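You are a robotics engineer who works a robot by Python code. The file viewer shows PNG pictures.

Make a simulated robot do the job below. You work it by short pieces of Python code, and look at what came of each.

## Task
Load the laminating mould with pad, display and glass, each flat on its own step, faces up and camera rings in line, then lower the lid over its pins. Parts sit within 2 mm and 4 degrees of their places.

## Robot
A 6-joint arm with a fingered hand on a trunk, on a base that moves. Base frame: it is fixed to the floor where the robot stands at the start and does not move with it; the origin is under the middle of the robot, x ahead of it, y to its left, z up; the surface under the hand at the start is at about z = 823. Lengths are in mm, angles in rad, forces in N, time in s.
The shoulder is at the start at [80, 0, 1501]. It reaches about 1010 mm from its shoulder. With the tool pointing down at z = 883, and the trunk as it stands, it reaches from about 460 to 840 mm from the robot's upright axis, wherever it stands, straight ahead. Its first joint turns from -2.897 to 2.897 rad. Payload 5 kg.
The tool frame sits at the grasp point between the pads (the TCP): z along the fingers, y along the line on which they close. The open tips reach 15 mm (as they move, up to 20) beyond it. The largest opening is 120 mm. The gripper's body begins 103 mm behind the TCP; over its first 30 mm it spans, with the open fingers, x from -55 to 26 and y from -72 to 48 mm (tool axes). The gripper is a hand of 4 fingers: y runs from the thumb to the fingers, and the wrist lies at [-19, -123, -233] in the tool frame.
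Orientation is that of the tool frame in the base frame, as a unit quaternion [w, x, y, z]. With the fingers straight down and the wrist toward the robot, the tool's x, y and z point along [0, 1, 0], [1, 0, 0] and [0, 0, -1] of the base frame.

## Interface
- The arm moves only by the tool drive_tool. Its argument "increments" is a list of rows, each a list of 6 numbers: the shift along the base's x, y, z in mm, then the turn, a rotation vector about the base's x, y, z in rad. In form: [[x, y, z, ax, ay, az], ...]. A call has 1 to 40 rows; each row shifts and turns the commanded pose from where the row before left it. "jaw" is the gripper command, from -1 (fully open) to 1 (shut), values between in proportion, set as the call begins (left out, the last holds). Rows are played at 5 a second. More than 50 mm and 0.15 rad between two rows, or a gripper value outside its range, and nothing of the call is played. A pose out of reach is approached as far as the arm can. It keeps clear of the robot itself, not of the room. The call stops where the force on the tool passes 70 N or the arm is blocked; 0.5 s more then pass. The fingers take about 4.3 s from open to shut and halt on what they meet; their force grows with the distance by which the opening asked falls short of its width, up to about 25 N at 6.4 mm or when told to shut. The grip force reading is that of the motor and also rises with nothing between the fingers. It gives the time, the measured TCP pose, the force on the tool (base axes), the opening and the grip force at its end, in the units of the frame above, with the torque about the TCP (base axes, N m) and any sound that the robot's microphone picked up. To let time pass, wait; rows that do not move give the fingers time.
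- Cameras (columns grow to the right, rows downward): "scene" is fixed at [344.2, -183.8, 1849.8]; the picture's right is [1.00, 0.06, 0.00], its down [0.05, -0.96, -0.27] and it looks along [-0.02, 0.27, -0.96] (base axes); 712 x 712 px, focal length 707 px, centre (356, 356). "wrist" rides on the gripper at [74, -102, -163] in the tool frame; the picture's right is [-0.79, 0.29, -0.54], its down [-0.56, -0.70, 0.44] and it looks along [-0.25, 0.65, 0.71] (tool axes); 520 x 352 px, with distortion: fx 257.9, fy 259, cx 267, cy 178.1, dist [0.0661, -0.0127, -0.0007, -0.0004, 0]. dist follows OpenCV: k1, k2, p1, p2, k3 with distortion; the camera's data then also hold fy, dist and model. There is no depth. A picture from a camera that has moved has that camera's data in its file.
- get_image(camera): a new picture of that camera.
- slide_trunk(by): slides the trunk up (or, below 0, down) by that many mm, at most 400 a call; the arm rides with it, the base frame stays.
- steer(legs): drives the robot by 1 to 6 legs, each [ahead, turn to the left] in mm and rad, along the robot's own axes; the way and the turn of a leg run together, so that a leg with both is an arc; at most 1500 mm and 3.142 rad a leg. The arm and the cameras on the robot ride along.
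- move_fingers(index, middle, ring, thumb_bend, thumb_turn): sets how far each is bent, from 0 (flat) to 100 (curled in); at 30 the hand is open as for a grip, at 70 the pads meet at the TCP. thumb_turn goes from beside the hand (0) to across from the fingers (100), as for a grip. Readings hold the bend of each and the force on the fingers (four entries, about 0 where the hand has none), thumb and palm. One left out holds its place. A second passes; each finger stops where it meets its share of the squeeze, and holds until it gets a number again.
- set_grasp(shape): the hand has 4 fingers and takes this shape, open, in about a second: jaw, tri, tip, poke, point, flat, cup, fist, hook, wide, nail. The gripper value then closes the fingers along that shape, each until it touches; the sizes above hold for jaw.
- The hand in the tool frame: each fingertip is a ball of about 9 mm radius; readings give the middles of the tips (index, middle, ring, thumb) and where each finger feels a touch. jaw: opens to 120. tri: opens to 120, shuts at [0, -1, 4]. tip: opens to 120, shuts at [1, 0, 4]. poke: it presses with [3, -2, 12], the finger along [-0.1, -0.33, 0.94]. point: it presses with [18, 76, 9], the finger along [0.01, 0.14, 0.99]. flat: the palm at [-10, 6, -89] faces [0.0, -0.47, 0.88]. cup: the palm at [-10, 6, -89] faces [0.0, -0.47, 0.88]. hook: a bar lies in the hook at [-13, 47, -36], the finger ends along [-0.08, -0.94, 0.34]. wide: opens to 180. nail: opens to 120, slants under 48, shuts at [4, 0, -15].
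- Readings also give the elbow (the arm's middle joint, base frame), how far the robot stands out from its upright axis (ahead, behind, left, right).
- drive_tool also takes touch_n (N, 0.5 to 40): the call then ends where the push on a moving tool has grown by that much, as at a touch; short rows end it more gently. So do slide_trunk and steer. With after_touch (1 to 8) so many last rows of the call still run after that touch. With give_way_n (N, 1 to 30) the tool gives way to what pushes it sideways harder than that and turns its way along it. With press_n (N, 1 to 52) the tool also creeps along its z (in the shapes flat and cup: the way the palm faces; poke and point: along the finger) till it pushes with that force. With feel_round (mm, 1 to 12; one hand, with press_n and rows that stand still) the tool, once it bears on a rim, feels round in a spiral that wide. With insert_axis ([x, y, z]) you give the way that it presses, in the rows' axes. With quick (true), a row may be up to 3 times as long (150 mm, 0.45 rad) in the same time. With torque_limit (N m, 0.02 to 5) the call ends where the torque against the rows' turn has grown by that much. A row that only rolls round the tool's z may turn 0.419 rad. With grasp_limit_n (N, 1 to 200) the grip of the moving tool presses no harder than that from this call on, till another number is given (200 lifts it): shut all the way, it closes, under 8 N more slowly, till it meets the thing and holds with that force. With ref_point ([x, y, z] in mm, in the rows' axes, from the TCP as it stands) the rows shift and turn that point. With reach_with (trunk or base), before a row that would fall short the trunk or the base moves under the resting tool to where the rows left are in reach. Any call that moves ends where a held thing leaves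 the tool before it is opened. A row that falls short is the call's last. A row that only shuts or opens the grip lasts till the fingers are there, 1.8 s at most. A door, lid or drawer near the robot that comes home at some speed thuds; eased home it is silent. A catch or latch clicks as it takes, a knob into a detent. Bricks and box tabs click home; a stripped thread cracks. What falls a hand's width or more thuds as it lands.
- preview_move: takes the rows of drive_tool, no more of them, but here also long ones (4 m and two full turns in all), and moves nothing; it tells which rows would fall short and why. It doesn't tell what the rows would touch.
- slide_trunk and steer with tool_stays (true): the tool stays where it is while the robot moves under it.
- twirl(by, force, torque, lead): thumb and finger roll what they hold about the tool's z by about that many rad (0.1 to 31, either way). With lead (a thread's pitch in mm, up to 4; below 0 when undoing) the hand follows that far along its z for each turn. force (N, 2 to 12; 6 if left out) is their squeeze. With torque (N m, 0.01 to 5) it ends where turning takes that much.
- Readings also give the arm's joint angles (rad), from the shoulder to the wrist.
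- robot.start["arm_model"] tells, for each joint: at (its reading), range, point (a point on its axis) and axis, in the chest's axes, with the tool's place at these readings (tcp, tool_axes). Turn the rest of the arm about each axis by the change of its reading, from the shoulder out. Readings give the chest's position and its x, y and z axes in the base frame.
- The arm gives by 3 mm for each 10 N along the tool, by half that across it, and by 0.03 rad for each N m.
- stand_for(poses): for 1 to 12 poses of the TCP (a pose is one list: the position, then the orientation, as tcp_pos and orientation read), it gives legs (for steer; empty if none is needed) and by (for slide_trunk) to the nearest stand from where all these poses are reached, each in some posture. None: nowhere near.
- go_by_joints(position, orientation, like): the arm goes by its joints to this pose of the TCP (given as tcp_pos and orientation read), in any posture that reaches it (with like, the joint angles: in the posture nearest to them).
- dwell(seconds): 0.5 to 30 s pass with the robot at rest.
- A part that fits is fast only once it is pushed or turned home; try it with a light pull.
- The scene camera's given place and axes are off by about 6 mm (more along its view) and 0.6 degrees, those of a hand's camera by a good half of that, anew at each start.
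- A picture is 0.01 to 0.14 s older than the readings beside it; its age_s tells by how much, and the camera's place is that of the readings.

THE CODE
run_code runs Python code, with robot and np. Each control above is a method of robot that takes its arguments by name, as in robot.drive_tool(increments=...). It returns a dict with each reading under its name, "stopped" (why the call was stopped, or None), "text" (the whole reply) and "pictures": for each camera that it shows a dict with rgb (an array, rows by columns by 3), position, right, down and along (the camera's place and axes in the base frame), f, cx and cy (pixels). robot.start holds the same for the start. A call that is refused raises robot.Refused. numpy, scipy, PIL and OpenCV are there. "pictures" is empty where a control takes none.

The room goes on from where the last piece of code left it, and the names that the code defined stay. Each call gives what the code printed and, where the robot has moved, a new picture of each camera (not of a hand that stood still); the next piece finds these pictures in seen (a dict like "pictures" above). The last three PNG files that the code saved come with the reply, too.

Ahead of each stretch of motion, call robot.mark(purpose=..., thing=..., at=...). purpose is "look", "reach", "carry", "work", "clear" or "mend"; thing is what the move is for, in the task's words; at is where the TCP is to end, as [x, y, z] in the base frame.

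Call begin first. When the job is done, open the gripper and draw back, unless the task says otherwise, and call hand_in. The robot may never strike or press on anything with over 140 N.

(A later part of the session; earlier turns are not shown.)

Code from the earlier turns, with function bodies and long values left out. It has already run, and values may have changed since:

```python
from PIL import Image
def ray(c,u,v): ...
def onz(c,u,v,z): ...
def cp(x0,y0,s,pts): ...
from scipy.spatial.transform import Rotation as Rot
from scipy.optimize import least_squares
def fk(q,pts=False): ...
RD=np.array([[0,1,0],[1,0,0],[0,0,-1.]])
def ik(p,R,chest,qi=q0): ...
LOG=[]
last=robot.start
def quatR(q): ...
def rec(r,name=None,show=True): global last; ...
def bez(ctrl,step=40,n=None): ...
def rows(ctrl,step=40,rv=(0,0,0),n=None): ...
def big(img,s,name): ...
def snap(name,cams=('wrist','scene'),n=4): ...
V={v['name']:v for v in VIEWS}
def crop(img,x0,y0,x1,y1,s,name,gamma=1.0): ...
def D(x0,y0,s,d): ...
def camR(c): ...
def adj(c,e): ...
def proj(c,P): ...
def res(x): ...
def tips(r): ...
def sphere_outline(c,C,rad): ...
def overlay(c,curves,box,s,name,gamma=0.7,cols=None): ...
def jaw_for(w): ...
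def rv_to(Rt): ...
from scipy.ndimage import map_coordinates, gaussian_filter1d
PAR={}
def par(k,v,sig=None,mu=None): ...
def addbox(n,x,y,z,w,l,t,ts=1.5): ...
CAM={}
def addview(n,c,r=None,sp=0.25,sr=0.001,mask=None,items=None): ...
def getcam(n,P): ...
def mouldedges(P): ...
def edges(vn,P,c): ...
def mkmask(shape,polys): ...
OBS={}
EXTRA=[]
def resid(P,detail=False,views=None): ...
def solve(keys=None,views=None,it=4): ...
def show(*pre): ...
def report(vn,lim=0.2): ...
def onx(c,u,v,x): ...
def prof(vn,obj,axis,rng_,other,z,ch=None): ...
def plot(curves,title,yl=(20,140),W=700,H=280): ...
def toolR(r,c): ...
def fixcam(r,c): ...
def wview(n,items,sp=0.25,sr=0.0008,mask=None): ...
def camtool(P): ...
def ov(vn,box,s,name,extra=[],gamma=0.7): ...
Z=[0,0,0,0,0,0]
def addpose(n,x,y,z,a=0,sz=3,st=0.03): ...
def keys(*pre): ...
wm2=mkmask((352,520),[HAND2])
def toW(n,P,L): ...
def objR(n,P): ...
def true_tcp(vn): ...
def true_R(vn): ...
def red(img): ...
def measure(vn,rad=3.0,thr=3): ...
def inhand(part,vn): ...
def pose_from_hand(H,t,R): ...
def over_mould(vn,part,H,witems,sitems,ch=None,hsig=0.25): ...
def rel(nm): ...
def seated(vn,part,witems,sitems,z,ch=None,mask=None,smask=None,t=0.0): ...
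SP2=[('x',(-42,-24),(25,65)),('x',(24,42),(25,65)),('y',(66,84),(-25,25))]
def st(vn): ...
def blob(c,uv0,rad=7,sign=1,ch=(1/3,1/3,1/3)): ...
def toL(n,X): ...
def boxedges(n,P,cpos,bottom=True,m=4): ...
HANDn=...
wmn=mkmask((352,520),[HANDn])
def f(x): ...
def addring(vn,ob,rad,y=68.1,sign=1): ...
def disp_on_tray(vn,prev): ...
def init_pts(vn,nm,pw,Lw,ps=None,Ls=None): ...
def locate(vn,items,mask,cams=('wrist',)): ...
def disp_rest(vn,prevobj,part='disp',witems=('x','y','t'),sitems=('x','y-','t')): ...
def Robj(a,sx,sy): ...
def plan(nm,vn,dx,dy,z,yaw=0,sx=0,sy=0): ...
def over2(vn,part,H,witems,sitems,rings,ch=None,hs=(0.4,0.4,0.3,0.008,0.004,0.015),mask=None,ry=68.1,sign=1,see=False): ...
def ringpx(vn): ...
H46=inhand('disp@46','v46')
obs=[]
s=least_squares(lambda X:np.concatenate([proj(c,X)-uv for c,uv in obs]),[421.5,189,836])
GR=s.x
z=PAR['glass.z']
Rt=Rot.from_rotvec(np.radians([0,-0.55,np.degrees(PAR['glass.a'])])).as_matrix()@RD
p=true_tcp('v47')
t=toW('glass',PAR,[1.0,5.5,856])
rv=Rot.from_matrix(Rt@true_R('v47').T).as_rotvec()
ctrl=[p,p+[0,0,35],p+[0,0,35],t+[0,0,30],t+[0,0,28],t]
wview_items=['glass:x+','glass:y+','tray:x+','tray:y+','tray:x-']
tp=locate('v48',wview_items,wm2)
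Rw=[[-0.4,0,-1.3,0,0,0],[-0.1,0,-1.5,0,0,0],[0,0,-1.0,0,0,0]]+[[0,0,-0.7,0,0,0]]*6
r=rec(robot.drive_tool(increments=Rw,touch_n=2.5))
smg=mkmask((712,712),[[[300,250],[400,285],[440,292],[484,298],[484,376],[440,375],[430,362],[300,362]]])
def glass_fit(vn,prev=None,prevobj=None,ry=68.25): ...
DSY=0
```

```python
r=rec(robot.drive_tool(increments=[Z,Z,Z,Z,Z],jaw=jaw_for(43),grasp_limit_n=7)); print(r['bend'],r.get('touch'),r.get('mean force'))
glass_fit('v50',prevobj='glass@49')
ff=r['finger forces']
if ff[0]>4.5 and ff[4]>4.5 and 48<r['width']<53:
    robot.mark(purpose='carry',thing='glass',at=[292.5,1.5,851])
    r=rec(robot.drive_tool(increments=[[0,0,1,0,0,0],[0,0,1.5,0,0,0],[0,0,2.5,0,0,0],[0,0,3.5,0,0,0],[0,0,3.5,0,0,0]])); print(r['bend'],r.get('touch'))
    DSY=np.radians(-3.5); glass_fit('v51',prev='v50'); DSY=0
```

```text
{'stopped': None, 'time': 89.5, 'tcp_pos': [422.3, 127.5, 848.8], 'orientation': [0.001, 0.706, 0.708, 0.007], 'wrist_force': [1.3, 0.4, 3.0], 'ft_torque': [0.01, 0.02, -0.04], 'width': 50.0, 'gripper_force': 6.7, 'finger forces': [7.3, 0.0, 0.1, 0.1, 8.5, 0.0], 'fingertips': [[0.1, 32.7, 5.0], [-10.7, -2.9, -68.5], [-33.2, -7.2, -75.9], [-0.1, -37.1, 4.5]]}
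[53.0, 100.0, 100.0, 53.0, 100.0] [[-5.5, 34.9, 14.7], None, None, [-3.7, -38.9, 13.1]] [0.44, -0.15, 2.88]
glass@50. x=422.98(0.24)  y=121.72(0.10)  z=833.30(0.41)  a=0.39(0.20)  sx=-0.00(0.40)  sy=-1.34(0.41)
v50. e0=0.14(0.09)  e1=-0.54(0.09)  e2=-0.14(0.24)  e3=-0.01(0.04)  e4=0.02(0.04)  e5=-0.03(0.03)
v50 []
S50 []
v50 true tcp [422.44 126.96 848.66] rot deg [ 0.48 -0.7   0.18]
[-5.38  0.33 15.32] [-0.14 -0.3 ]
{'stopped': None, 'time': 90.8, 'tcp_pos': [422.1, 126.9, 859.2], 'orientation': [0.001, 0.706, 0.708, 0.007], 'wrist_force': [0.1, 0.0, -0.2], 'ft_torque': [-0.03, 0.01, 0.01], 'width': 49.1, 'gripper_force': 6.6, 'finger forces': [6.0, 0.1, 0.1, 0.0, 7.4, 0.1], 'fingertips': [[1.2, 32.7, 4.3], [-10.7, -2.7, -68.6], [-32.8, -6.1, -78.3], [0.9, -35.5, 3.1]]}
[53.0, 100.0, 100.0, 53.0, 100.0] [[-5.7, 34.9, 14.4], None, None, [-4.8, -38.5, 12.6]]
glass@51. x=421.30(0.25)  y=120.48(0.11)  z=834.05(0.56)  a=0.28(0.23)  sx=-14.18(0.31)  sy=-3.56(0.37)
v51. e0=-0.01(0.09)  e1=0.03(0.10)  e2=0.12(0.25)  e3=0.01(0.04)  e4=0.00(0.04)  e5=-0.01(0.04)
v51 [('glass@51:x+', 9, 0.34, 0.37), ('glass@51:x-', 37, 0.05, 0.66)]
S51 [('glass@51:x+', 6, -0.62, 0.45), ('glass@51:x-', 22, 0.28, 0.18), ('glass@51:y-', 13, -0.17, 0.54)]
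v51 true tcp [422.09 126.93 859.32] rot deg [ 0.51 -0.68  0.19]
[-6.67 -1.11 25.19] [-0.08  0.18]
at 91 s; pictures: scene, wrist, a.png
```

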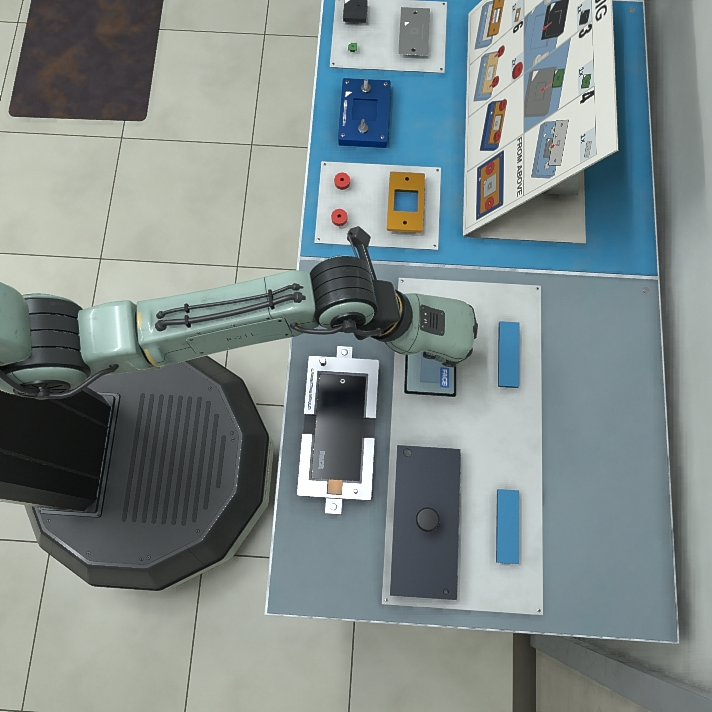

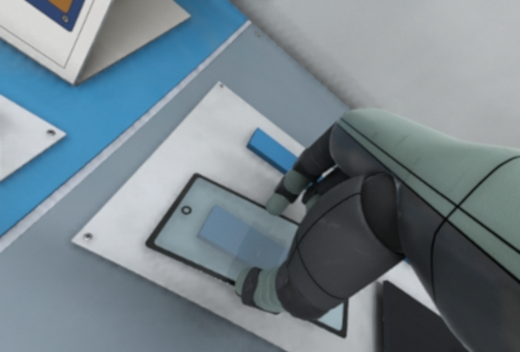

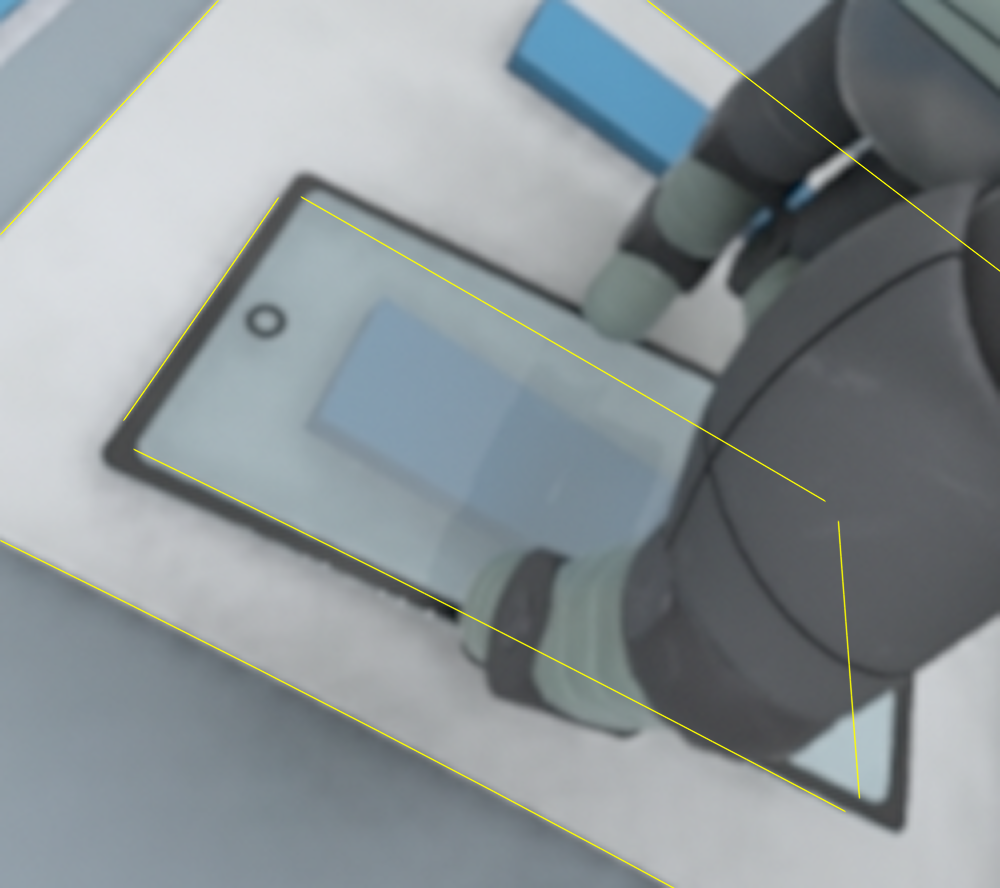

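```python
_measure_edges=measure
def measure(vn,rad=3.0,thr=3):
    _measure_edges(vn,rad,thr)
    c=getcam(vn,PAR); img=CAM[vn]['c'].get('avg',CAM[vn]['c']['rgb'].astype(np.float32)).mean(2); mask=CAM[vn]['mask']
    ss=np.arange(-rad-5,rad+5.01,0.1); sg=12 if 'dist' in c else 9
    for k,(A,B) in edges(vn,PAR,c).items():
        if not k.startswith('gl@'): continue
        OBS[vn].pop(k,None)
        L=np.linalg.norm(B-A); ts=np.linspace(0,1,max(3,int(L/2))); X=A+ts[:,None]*(B-A)
        uv=proj(c,X); tg=proj(c,X+(B-A)/L*0.1)-uv; tg/=np.linalg.norm(tg,axis=1)[:,None]; nr=np.c_[-tg[:,1],tg[:,0]]; O=[]
        ob=k.split(':')[0]; ax=objR(ob,PAR)[:,0 if ':x' in k else 1]*(1.75 if ':x' in k else 2.25)
        hw=np.abs(((proj(c,X+ax)-uv)*nr).sum(1))
        for t,p,n_,h in zip(ts,uv,nr,hw):
            if not(0<=p[0]<img.shape[1]-1 and 0<=p[1]<img.shape[0]-1) or not mask[int(p[1]+.5),int(p[0]+.5)]: continue
            q=p+ss[:,None]*n_; g=gaussian_filter1d(map_coordinates(img,[q[:,1],q[:,0]],order=1,mode='nearest'),6,order=1)*10
            u=np.arange(-rad,rad+.01,0.05); h=max(h,1.2)
            sc=np.sqrt(np.clip(np.interp(u+h,ss,g),0,None)*np.clip(-np.interp(u-h,ss,g),0,None)); i=np.argmax(sc)
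            if 0<i<len(u)-1 and sc[i]>thr: O.append(np.r_[t,p+u[i]*n_,n_])
        if len(O)>=3: OBS[vn][k]=np.array(O)
par('gl.w',70.7,1);par('gl.l',154.7,1);par('gl.t',2,0.5)
addpose('gl@0',PAR['glass.x'],PAR['glass.y'],836,a=PAR['glass.a'],st=0.001)
CAM['S0']['items']=[i for i in CAM['S0']['items'] if i!='glass']+['gl@0']
CAM['v48']['items']=['gl@0','tray:x','tray:y+']; CAM['v49']['items']=['gl@0','tray:x','tray:y+']; CAM['v49'].pop('held',None); CAM['v48']['mask']=wmn
EXTRA[:]=[]
for rad in(2,1.5):
    for v in('S0','v48','v49'): measure(v,rad)
    solve(keys('gl@0','gl.w','gl.l','v48.','v49.'),['S0','v48','v49'])
show('gl@0.','gl.'); [report(v) for v in('S0','v48','v49')]
for vn,rad in[('S0',3.5),('v48',7),('v49',7)]:
    c=getcam(vn,PAR); z=PAR['gl@0.z']; uv=blob(CAM[vn]['c'],proj(c,toW('gl@0',PAR,[0,68,z])),rad,-1); print(vn,toL('gl@0',onz(c,*uv,z)))
def gl_fit(vn,init=None,pts=None):
    if vn not in V: snap(vn)
    nm='gl@'+vn[1:]; sn='S'+vn[1:]
    wview(vn,[nm,'tray:x','tray:y+'],sp=0.8,mask=wmn)
    p,a,sx,sy=pose_from_hand(init,true_tcp(vn),true_R(vn)); addpose(nm,*p,a=a,st=0.14); PAR[nm+'.sx']=sx; PAR[nm+'.sy']=sy
    addview(sn,V[vn]['pics']['scene'],mask=smg,items=[nm+':x',nm+':y-']); EXTRA[:]=[]
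    if pts: init_pts(vn,nm,*pts)
    for rad in(4,3,2,1.5):
        measure(vn,rad); measure(sn,min(rad,3)); solve(keys(nm+'.',vn+'.'),[vn,sn])
    show(nm+'.',vn+'.'); report(vn); report(sn); st(vn); H=inhand(nm,vn); print(H[0],np.degrees(Rot.from_matrix(H[1]@init[1].T).as_rotvec()))
    ov(vn,(120,130,370,352),4,'a.png'); return H
H49=inhand('gl@0','v49'); print(H49[0])
H50=gl_fit('v50',H49)
H51=gl_fit('v51',H50,(cp(120,130,4,[(115,455),(304,180),(893,818),(266,321)]),[(-35.35,77.35),(35.35,77.35),(-35.35,-77.35),(0,68.1)]))
```

```text
gl@0. x=421.62(0.09)  y=121.32(0.09)  z=835.71(0.21)  a=0.02(0.06)  sx=0.01(0.06)  sy=0.02(0.05)
gl. w=70.92(0.11)  l=154.89(0.15)  t=2.00(0.00)
S0 [('tab:x++', 6, 0.33, 0.11), ('tab:x+-', 6, -0.21, 0.14)]
v48 []
v49 []
S0 [-0.3  68.37 -0.02]
v48 [-0.11 68.22 -0.02]
v49 [-0.18 68.17 -0.02]
[-5.89 -0.65 12.51]
gl@50. x=419.89(0.19)  y=121.74(0.11)  z=835.74(0.40)  a=-0.13(0.18)  sx=-0.04(0.39)  sy=0.14(0.41)
v50. e0=0.14(0.09)  e1=-0.57(0.09)  e2=-0.15(0.24)  e3=-0.00(0.04)  e4=0.01(0.04)  e5=-0.03(0.03)
v50 []
S50 []
v50 true tcp [422.44 126.93 848.65] rot deg [ 0.48 -0.7   0.18]
[-5.29 -2.73 12.84] [0.12 0.13 0.13]
[-0.1  0.  -0.   0.  -0.  -0.   0.1 -0. ]
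gl@51. x=418.97(0.13)  y=122.06(0.11)  z=846.53(0.32)  a=-0.08(0.10)  sx=-0.94(0.28)  sy=-11.73(0.27)
v51. e0=0.00(0.09)  e1=0.07(0.10)  e2=0.05(0.25)  e3=0.00(0.04)  e4=0.00(0.04)  e5=-0.02(0.03)
v51 []
S51 []
v51 true tcp [422.1  126.97 859.25] rot deg [ 0.51 -0.69  0.18]
[-5.01 -3.3  12.64] [  0.95 -11.88  -0.3 ]
at 91 s; pictures: a.png
```

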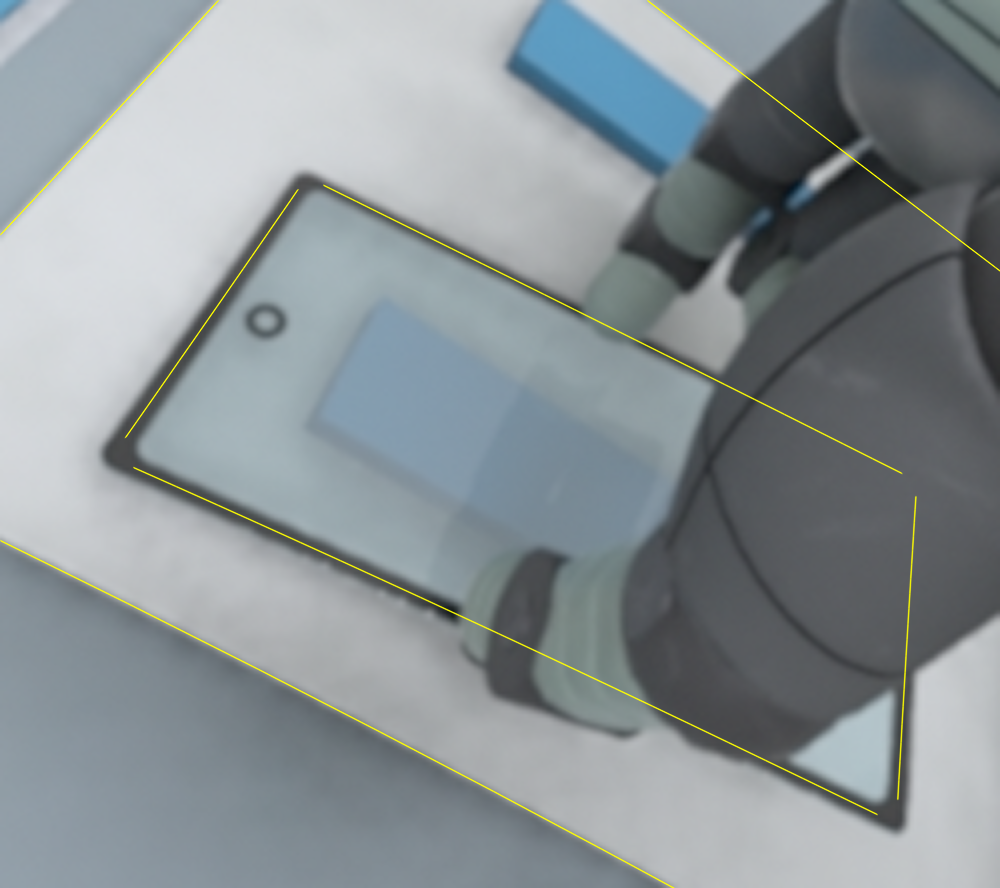

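```python
robot.mark(purpose='mend',thing='glass',at=[422.3,127,849.3])
r=rec(robot.drive_tool(increments=[[0,0,-2,0,0,0],[0,0,-2.8,0,0,0],[0,0,-2.2,0,0,0],[0,0,-1.4,0,0,0],[0,0,-0.9,0,0,0],[0,0,-0.7,0,0,0]],touch_n=3)); print(r['bend'],r.get('touch'))
H52=gl_fit('v52',H50)
r=rec(robot.drive_tool(increments=[Z],jaw=jaw_for(60))); print(r['bend'],r.get('touch'))
H53=gl_fit('v53',H50)
```

```text
{'stopped': None, 'time': 92.3, 'tcp_pos': [422.2, 127.3, 850.2], 'orientation': [0.0, 0.706, 0.709, 0.008], 'wrist_force': [0.4, 0.3, 1.1], 'ft_torque': [0.08, -0.02, 0.01], 'width': 49.5, 'gripper_force': 6.8, 'finger forces': [6.9, 0.0, 0.0, 0.1, 22.4, 0.1], 'fingertips': [[1.2, 32.7, 4.3], [-10.7, -2.7, -68.6], [-32.8, -6.1, -78.3], [1.1, -37.3, 4.1]]}
[53.0, 100.0, 100.0, 53.0, 100.0] [[-7.3, 33.7, 14.6], None, None, [-3.0, -38.5, 12.8]]
gl@52. x=419.23(0.19)  y=122.13(0.11)  z=837.22(0.39)  a=-0.06(0.17)  sx=-0.55(0.38)  sy=-1.36(0.40)
v52. e0=0.15(0.09)  e1=-0.32(0.09)  e2=-0.24(0.24)  e3=0.00(0.04)  e4=0.02(0.04)  e5=-0.04(0.03)
v52 []
S52 []
v52 true tcp [422.35 126.98 849.96] rot deg [ 0.59 -0.7   0.23]
[-4.97 -3.29 12.64] [ 0.53 -1.6  -0.04]
{'stopped': None, 'time': 93.3, 'tcp_pos': [422.1, 127.4, 849.7], 'orientation': [0.0, 0.706, 0.709, 0.007], 'wrist_force': [0.0, -0.6, 0.4], 'ft_torque': [0.0, 0.0, 0.01], 'width': 60.4, 'gripper_force': 0.1, 'finger forces': [0.0, 0.1, 0.0, 0.1, 0.1, 0.0], 'fingertips': [[-0.4, 38.8, 6.2], [-11.0, -4.4, -56.3], [-32.5, -7.8, -65.9], [-0.1, -40.2, 3.0]]}
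[49.0, 93.0, 95.0, 50.0, 100.0] None
gl@53. x=420.22(0.19)  y=122.10(0.11)  z=835.75(0.40)  a=0.21(0.18)  sx=0.25(0.39)  sy=0.03(0.41)
v53. e0=0.18(0.09)  e1=-0.33(0.09)  e2=-0.31(0.24)  e3=0.00(0.04)  e4=0.02(0.04)  e5=-0.04(0.03)
v53 []
S53 []
v53 true tcp [422.28 127.07 849.39] rot deg [ 0.5  -0.63  0.24]
[-5.08 -2.22 13.57] [-0.36 -0.12 -0.29]
at 93 s; pictures: scene, wrist, a.png
```

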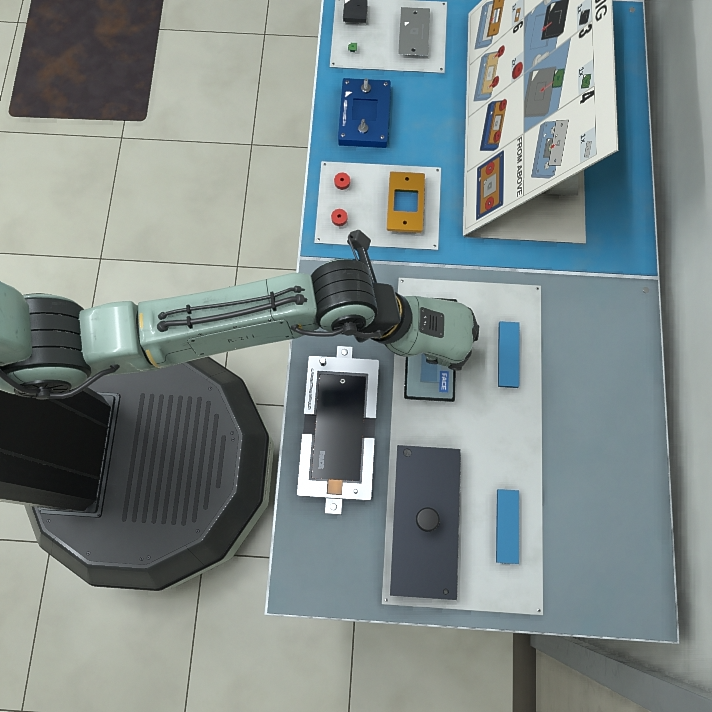

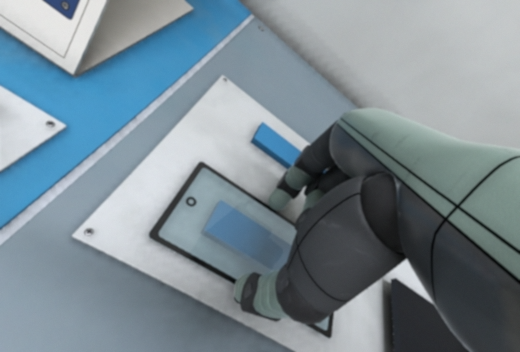

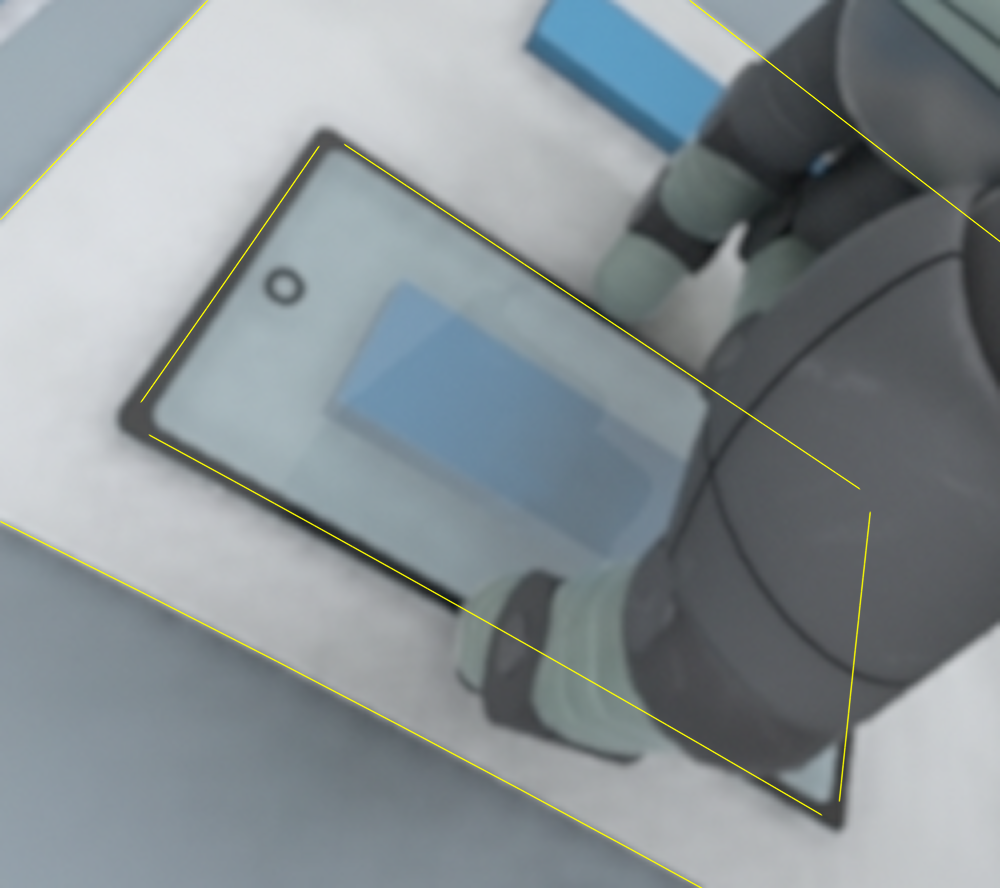

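```python
print([l for r_ in LOG for l in r_['text'].split('\n') if any(w in l.lower() for w in('sound','heard','crack','click','thud'))])
r=rec(robot.drive_tool(increments=[Z,Z,Z,Z,Z],jaw=jaw_for(44),grasp_limit_n=6.5)); print(r['bend'],r.get('touch'),r.get('mean force'))
H54=gl_fit('v54',H53)
ff=r['finger forces']
if ff[0]>4 and ff[4]>4 and 48<r['width']<53:
    robot.mark(purpose='carry',thing='glass',at=[293.5,1,851])
    r=rec(robot.drive_tool(increments=[[0,0,1,0,0,0],[0,0,1.5,0,0,0],[0,0,2.5,0,0,0],[0,0,2,0,0,0],Z])); print(r['bend'],r.get('touch'))
    H55=gl_fit('v55',H54)
```

```text
[]
{'stopped': None, 'time': 95.4, 'tcp_pos': [422.1, 127.5, 850.1], 'orientation': [0.001, 0.706, 0.709, 0.007], 'wrist_force': [0.0, -0.4, 1.6], 'ft_torque': [-0.04, -0.01, 0.01], 'width': 42.5, 'gripper_force': 1.4, 'finger forces': [0.9, 0.1, 0.1, 0.1, 0.3, 0.0], 'fingertips': [[0.0, 28.1, 3.8], [-11.6, -4.2, -63.3], [-33.1, -6.9, -72.4], [0.7, -30.5, 3.5]]}
[57.0, 97.0, 99.0, 56.0, 100.0] [[3.8, 29.7, 15.0], None, None, None] [-0.22, -0.18, 0.75]
gl@54. x=420.60(0.42)  y=123.83(0.25)  z=835.45(2.72)  a=3.54(0.26)  sx=-3.55(2.41)  sy=-0.49(2.64)
v54. e0=0.21(0.10)  e1=-0.33(0.10)  e2=-0.33(0.25)  e3=0.00(0.04)  e4=0.01(0.04)  e5=-0.04(0.04)
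v54 []
S54 []
v54 true tcp [422.31 127.17 849.77] rot deg [ 0.47 -0.7   0.24]
[-3.45 -1.9  14.27] [ 3.88 -0.56 -3.32]
at 95 s; pictures: scene, wrist, a.png
```

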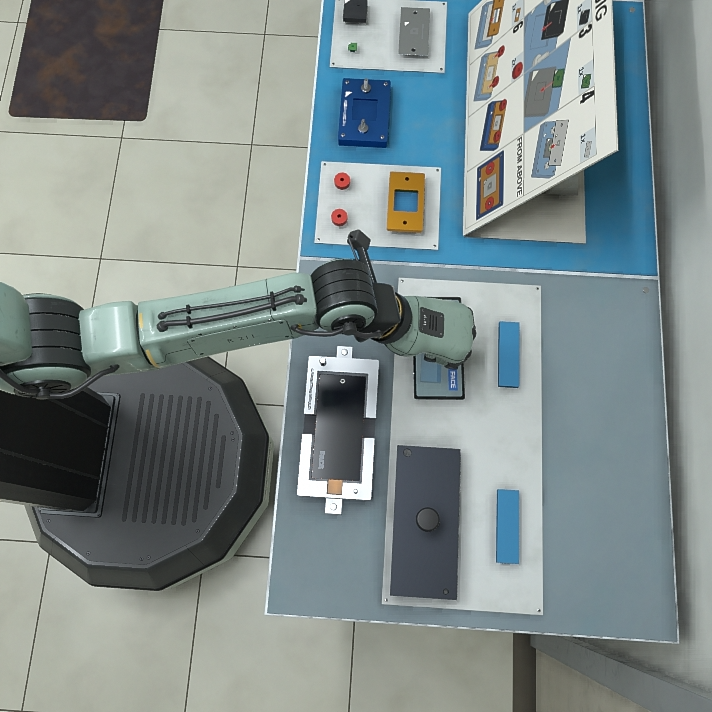

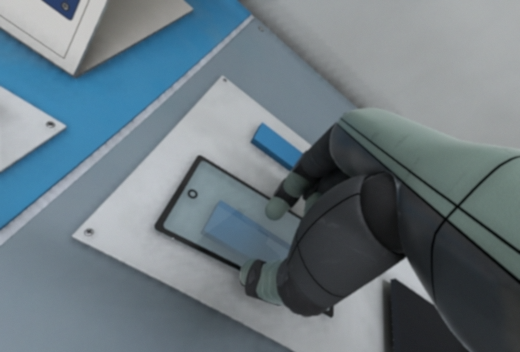

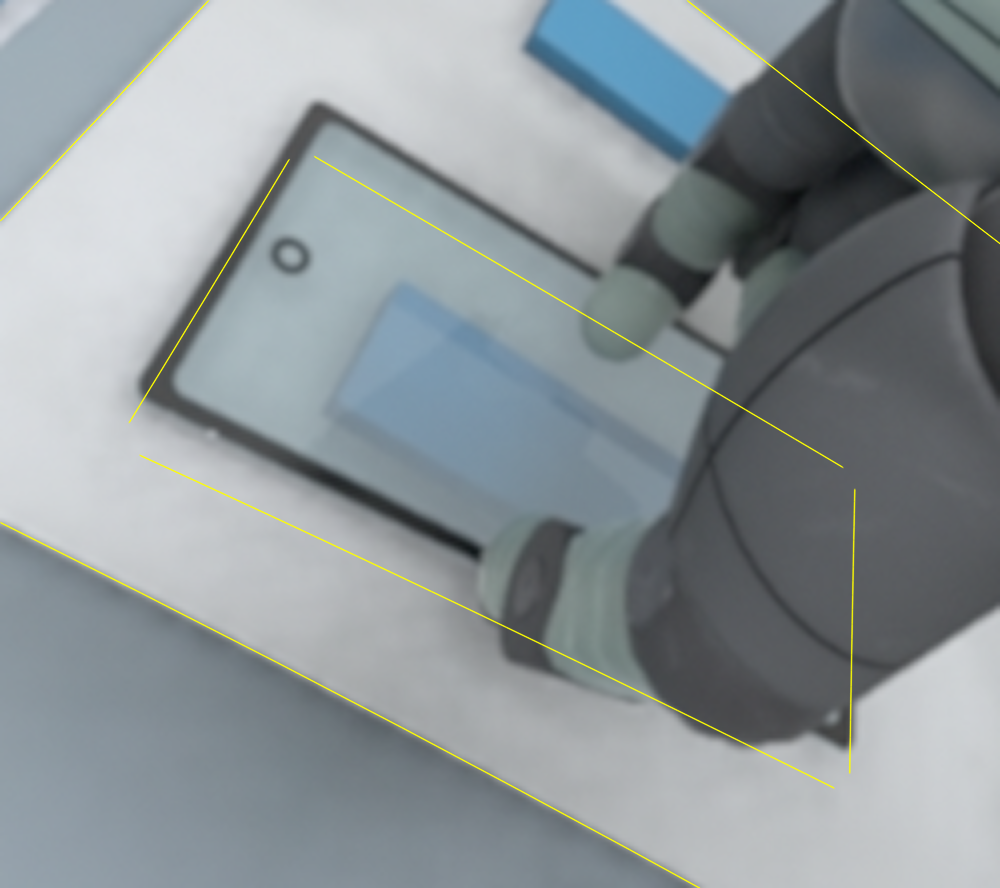

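```python
H54=gl_fit('v54',H53,(cp(120,130,4,[(152,383),(318,110),(843,736),(290,256)]),[(-35.45,77.45),(35.45,77.45),(-35.45,-77.45),(0,68.2)]))
crop(V['v54']['pics']['scene']['rgb'],385,280,555,430,6,'b.png',0.8)
H=H54
for y_,x_ in((29.7,3.8),(-31,0)):
    n=H[1][:,2]; print('glass top in tool z at',x_,y_,H[0][2]-(n[0]*(x_-H[0][0])+n[1]*(y_-H[0][1]))/n[2])
for r_ in LOG:
    if r_.get('touch'): print(r_['time'],r_['width'],r_['finger forces'][0],r_['finger forces'][4],r_['fingertips'][0],r_['touch'][0],'|',r_['fingertips'][3],r_['touch'][3])
```

```text
[ 0.   0.2  0.   0.2 -0.   0.  -0.  -0.4]
gl@54. x=430.47(0.23)  y=124.45(0.12)  z=835.79(0.56)  a=3.41(0.20)  sx=-1.23(0.40)  sy=0.12(0.44)
v54. e0=0.21(0.09)  e1=-0.35(0.10)  e2=-0.33(0.25)  e3=0.00(0.04)  e4=0.01(0.04)  e5=-0.04(0.04)
v54 []
S54 []
v54 true tcp [422.31 127.15 849.77] rot deg [ 0.47 -0.7   0.24]
[-2.85  7.98 14.06] [ 1.58  0.12 -3.18]
glass top in tool z at 3.8 29.7 14.842638764008917
glass top in tool z at 0 -31 12.765361115110059
11.8 77.7 0.1 0.5 [-0.4, 46.8, 5.3] None | [-0.3, -48.3, 3.7] [4.4, -54.6, 14.9]
12.3 77.7 0.1 0.5 [-0.4, 46.8, 5.3] None | [-0.3, -48.3, 3.7] [4.8, -54.0, 14.6]
14.6 57.0 6.5 6.2 [0.1, 36.7, 5.0] [-0.5, 31.4, 4.6] | [-0.1, -37.6, 2.6] [-0.4, -30.5, 6.4]
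15.9 46.9 6.8 7.0 [-0.2, 32.3, 4.7] [0.2, 26.9, 5.2] | [-0.7, -33.6, 2.9] [-6.7, -35.5, 14.4]
18.0 46.9 6.8 7.8 [-0.2, 32.3, 4.7] [-0.6, 26.0, 4.9] | [-0.7, -33.6, 2.9] [-6.7, -34.8, 13.7]
23.2 57.5 5.7 5.6 [-0.3, 36.6, 4.9] [-0.5, 31.3, 4.9] | [-0.2, -39.5, 3.2] [-0.1, -31.4, 4.2]
24.5 57.6 5.5 5.6 [-0.3, 36.6, 4.9] [-0.3, 30.9, 5.7] | [-0.2, -39.5, 3.2] [0.0, -31.7, 3.7]
27.3 57.6 5.5 5.6 [-0.3, 36.6, 4.9] [0.0, 30.9, 4.9] | [-0.2, -39.5, 3.2] [0.4, -30.8, 3.9]
28.8 57.6 5.6 5.5 [-0.3, 36.6, 4.9] [-0.4, 30.9, 5.0] | [-0.2, -39.5, 3.2] [0.0, -31.3, 4.3]
29.5 57.4 5.5 6.2 [-0.3, 36.6, 4.9] [-0.2, 31.3, 4.6] | [1.2, -38.2, 3.6] [1.7, -33.4, 5.5]
29.8 57.4 5.5 6.0 [-0.3, 36.6, 4.9] [0.0, 31.3, 5.4] | [1.2, -38.2, 3.6] [0.2, -32.7, 6.3]
30.6 57.2 3.1 3.6 [-0.6, 37.5, 4.5] [-0.5, 30.7, 6.3] | [1.0, -40.2, 4.1] [0.5, -33.6, 6.0]
31.1 57.5 2.9 3.0 [-1.0, 37.7, 5.2] [-0.1, 30.7, 6.2] | [1.0, -40.2, 4.1] [0.6, -32.2, 5.0]
31.5 58.1 2.8 2.9 [-1.0, 37.7, 5.2] [-0.4, 31.9, 6.3] | [1.2, -39.8, 3.8] [1.0, -30.6, 4.1]
31.9 58.1 2.9 3.3 [-1.0, 37.7, 5.2] [-0.3, 31.0, 5.8] | [0.7, -39.6, 3.6] [1.8, -32.6, 4.7]
39.4 63.9 5.7 6.2 [0.3, 40.9, 4.5] [1.0, 35.5, 4.8] | [0.1, -41.6, 3.8] [1.5, -35.3, 7.2]
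40.5 53.3 4.6 4.7 [0.3, 35.0, 5.4] [-0.5, 28.4, 6.4] | [0.6, -37.1, 3.4] [-6.8, -39.7, 14.1]
42.4 53.0 5.2 5.4 [0.3, 35.0, 5.4] [0.5, 29.0, 4.4] | [0.6, -37.1, 3.4] [-6.5, -39.4, 14.1]
43.2 52.7 5.2 5.9 [0.1, 34.9, 3.7] [0.8, 29.2, 4.7] | [0.6, -37.1, 3.4] [-5.8, -39.3, 14.2]
52.2 70.4 3.5 2.2 [7.3, 33.1, 5.7] [10.1, 30.3, 10.2] | [10.2, -51.9, 4.6] [8.9, -46.2, 6.3]
52.8 70.3 3.5 2.0 [7.3, 33.1, 5.7] [11.2, 30.5, 11.6] | [12.0, -52.9, 3.4] [11.2, -48.6, 7.0]
54.3 69.8 1.9 1.9 [7.0, 30.2, 7.0] [7.9, 24.2, 6.2] | [15.3, -54.2, 3.0] [14.3, -44.9, 6.4]
55.2 69.8 2.0 2.0 [7.0, 30.2, 7.0] [7.6, 24.2, 7.1] | [15.3, -54.2, 3.0] [13.8, -44.8, 6.2]
69.6 54.0 0.4 0.7 [0.2, 35.8, 5.6] [0.2, 32.4, 12.4] | [0.7, -37.3, 3.6] [0.0, -36.7, 13.1]
71.8 44.0 5.8 6.8 [0.1, 31.2, 5.0] [-5.4, 32.5, 14.1] | [0.2, -34.6, 3.6] [-4.3, -35.3, 13.6]
73.5 43.3 5.1 5.2 [0.1, 31.2, 5.0] [-7.0, 32.4, 13.6] | [0.2, -34.6, 3.6] [-7.3, -36.5, 13.8]
74.5 43.3 5.1 5.2 [0.1, 31.2, 5.0] [-6.8, 32.3, 13.6] | [0.2, -34.6, 3.6] [-7.5, -36.4, 14.3]
77.7 43.3 5.1 5.2 [0.1, 31.2, 5.0] [-6.9, 32.9, 14.3] | [0.2, -34.6, 3.6] [-6.7, -36.1, 13.4]
78.9 43.3 5.2 5.3 [0.1, 31.2, 5.0] [-6.5, 33.1, 14.2] | [0.2, -34.6, 3.6] [-7.1, -36.4, 13.8]
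79.5 43.3 5.1 5.2 [0.1, 31.2, 5.0] [-6.5, 32.8, 13.3] | [0.2, -34.6, 3.6] [-7.3, -36.1, 13.8]
80.1 43.3 5.1 5.2 [0.1, 31.2, 5.0] [-6.6, 32.4, 13.5] | [0.2, -34.6, 3.6] [-7.5, -35.8, 14.0]
82.0 43.3 7.5 5.5 [0.1, 31.2, 5.0] [-5.4, 32.7, 13.8] | [0.2, -34.6, 3.6] [-7.1, -36.5, 14.3]
87.5 59.0 0.7 1.4 [-0.2, 38.7, 4.7] [-0.5, 37.0, 12.9] | [0.4, -39.8, 3.9] [-0.6, -37.2, 12.4]
89.5 50.0 7.3 8.5 [0.1, 32.7, 5.0] [-5.5, 34.9, 14.7] | [-0.1, -37.1, 4.5] [-3.7, -38.9, 13.1]
90.8 49.1 6.0 7.4 [1.2, 32.7, 4.3] [-5.7, 34.9, 14.4] | [0.9, -35.5, 3.1] [-4.8, -38.5, 12.6]
92.3 49.5 6.9 22.4 [1.2, 32.7, 4.3] [-7.3, 33.7, 14.6] | [1.1, -37.3, 4.1] [-3.0, -38.5, 12.8]
95.4 42.5 0.9 0.3 [0.0, 28.1, 3.8] [3.8, 29.7, 15.0] | [0.7, -30.5, 3.5] None
at 95 s; pictures: a.png, b.png
```

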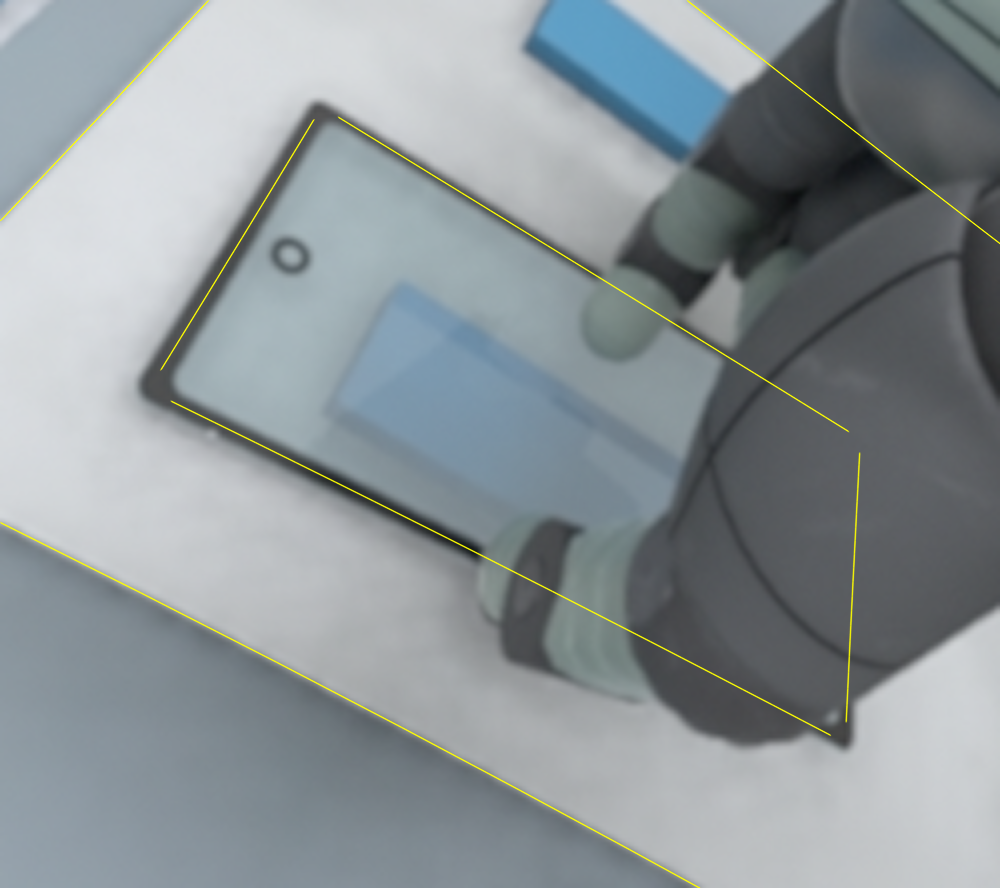

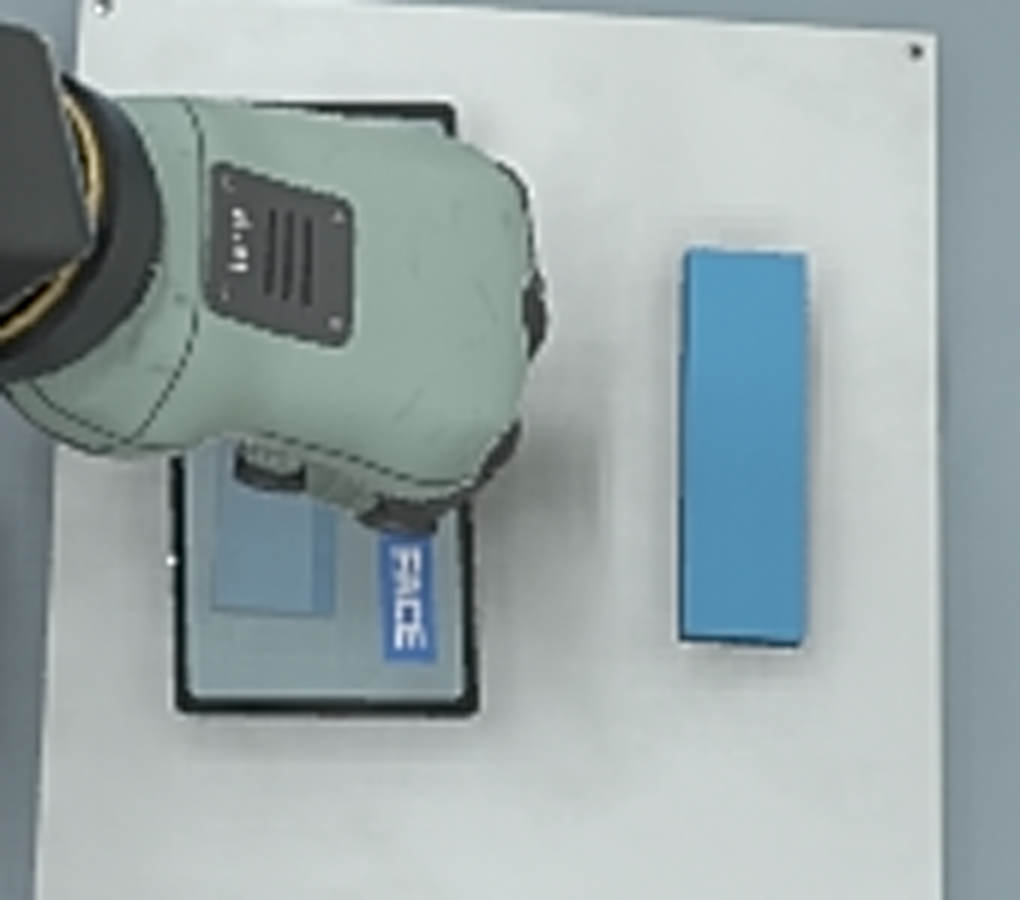

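```python
def Rhand(yaw,tilt,pitch): return (Rot.from_euler('z',yaw,degrees=True)*Rot.from_euler('y',tilt,degrees=True)*Rot.from_euler('x',pitch,degrees=True)).as_matrix()@RD
Rt=Rhand(3.4,-0.2,15)
chest=np.array(last['chest position'])
for P_,R_ in(([432,122,849],Rt),([294,-7,851],Rhand(0,-0.2,15))): print(ik(np.array(P_,float),R_,chest))
p=true_tcp('v54'); t=np.array([430.4+1.7,124.45-2.4,855.5])
robot.mark(purpose='mend',thing='glass',at=[float(t[0]),float(t[1]),849])
r=rec(robot.drive_tool(increments=[[0,0,0.8,0,0,0],[0,0,1.2,0,0,0],[0,0,2,0,0,0],[0,0,2,0,0,0]])); print(r.get('touch'))
rv=Rot.from_matrix(Rt@true_R('v54').T).as_rotvec()
r=rec(robot.drive_tool(increments=rows([p+[0,0,6],(p+t)/2+[0,0,7],t],rv=rv,n=6),jaw=jaw_for(60))); print(r.get('touch'))
snap('v55')
addpose('gl@55',430.4,124.45,835.72,a=np.radians(3.4),sz=0.2,st=0.002)
wview('v55',['gl@55','tray:x','tray:y+'],sp=0.8,mask=wmn)
crop(V['v55']['pics']['scene']['rgb'],385,280,555,430,6,'b.png',0.8)
EXTRA[:]=[]
for rad in(4,3,2,1.5):
    measure('v55',rad); solve(keys('gl@55.','v55.'),['v55'])
show('gl@55.','v55.'); report('v55'); st('v55')
tp=true_tcp('v55')+np.array(r['fingertips'])@true_R('v55').T; print(toL('gl@55',tp[[0,3]]),toL('gl@55',true_tcp('v55')))
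ov('v55',(0,50,380,352),3.5,'a.png')
```

```text
(array([-0.08,  0.11,  0.  ,  1.48,  0.24, -0.94,  0.04]), np.float64(5.380092543104377e-13))
(array([ 0.3 , -0.21,  0.  ,  1.83,  0.44, -1.07, -0.32]), np.float64(7.084882664333391e-13))
{'stopped': 'stopped in row 4: the held thing left the tool; the commanded pose is now the measured one', 'time': 96.4, 'tcp_pos': [421.9, 127.2, 854.8], 'orientation': [0.0, 0.706, 0.709, 0.007], 'wrist_force': [-0.1, -0.1, 0.2], 'ft_torque': [0.04, -0.01, 0.0], 'width': 43.2, 'gripper_force': 0.0, 'finger forces': [0.0, 0.1, 0.0, 0.0, 0.0, 0.1], 'fingertips': [[-0.1, 30.7, 5.2], [-11.2, -3.9, -56.1], [-32.8, -8.9, -64.8], [-0.2, -31.4, 3.3]]}
None
{'stopped': None, 'time': 97.9, 'tcp_pos': [432.4, 121.7, 854.0], 'orientation': [-0.092, 0.681, 0.721, 0.089], 'wrist_force': [0.3, -0.4, -0.3], 'ft_torque': [0.02, 0.01, 0.01], 'width': 57.5, 'gripper_force': 0.0, 'finger forces': [0.0, 0.0, 0.1, 0.1, 0.0, 0.0], 'fingertips': [[-0.4, 39.6, 5.1], [-11.2, -3.9, -56.1], [-32.8, -8.9, -64.8], [0.4, -40.9, 3.1]]}
None
gl@55. x=430.41(0.12)  y=124.65(0.15)  z=835.63(0.17)  a=3.49(0.11)  sx=0.02(0.10)  sy=0.01(0.11)
v55. e0=0.09(0.08)  e1=0.14(0.13)  e2=-0.33(0.18)  e3=-0.01(0.04)  e4=0.04(0.04)  e5=-0.01(0.04)
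v55 []
v55 true tcp [432.49 121.84 853.67] rot deg [14.74  0.3   3.29]
[[ 41.52  -2.15  13.08]
 [-38.98  -1.61  15.07]] [ 1.91 -2.93 18.04]
at 98 s; pictures: scene, wrist, b.png, a.png
```

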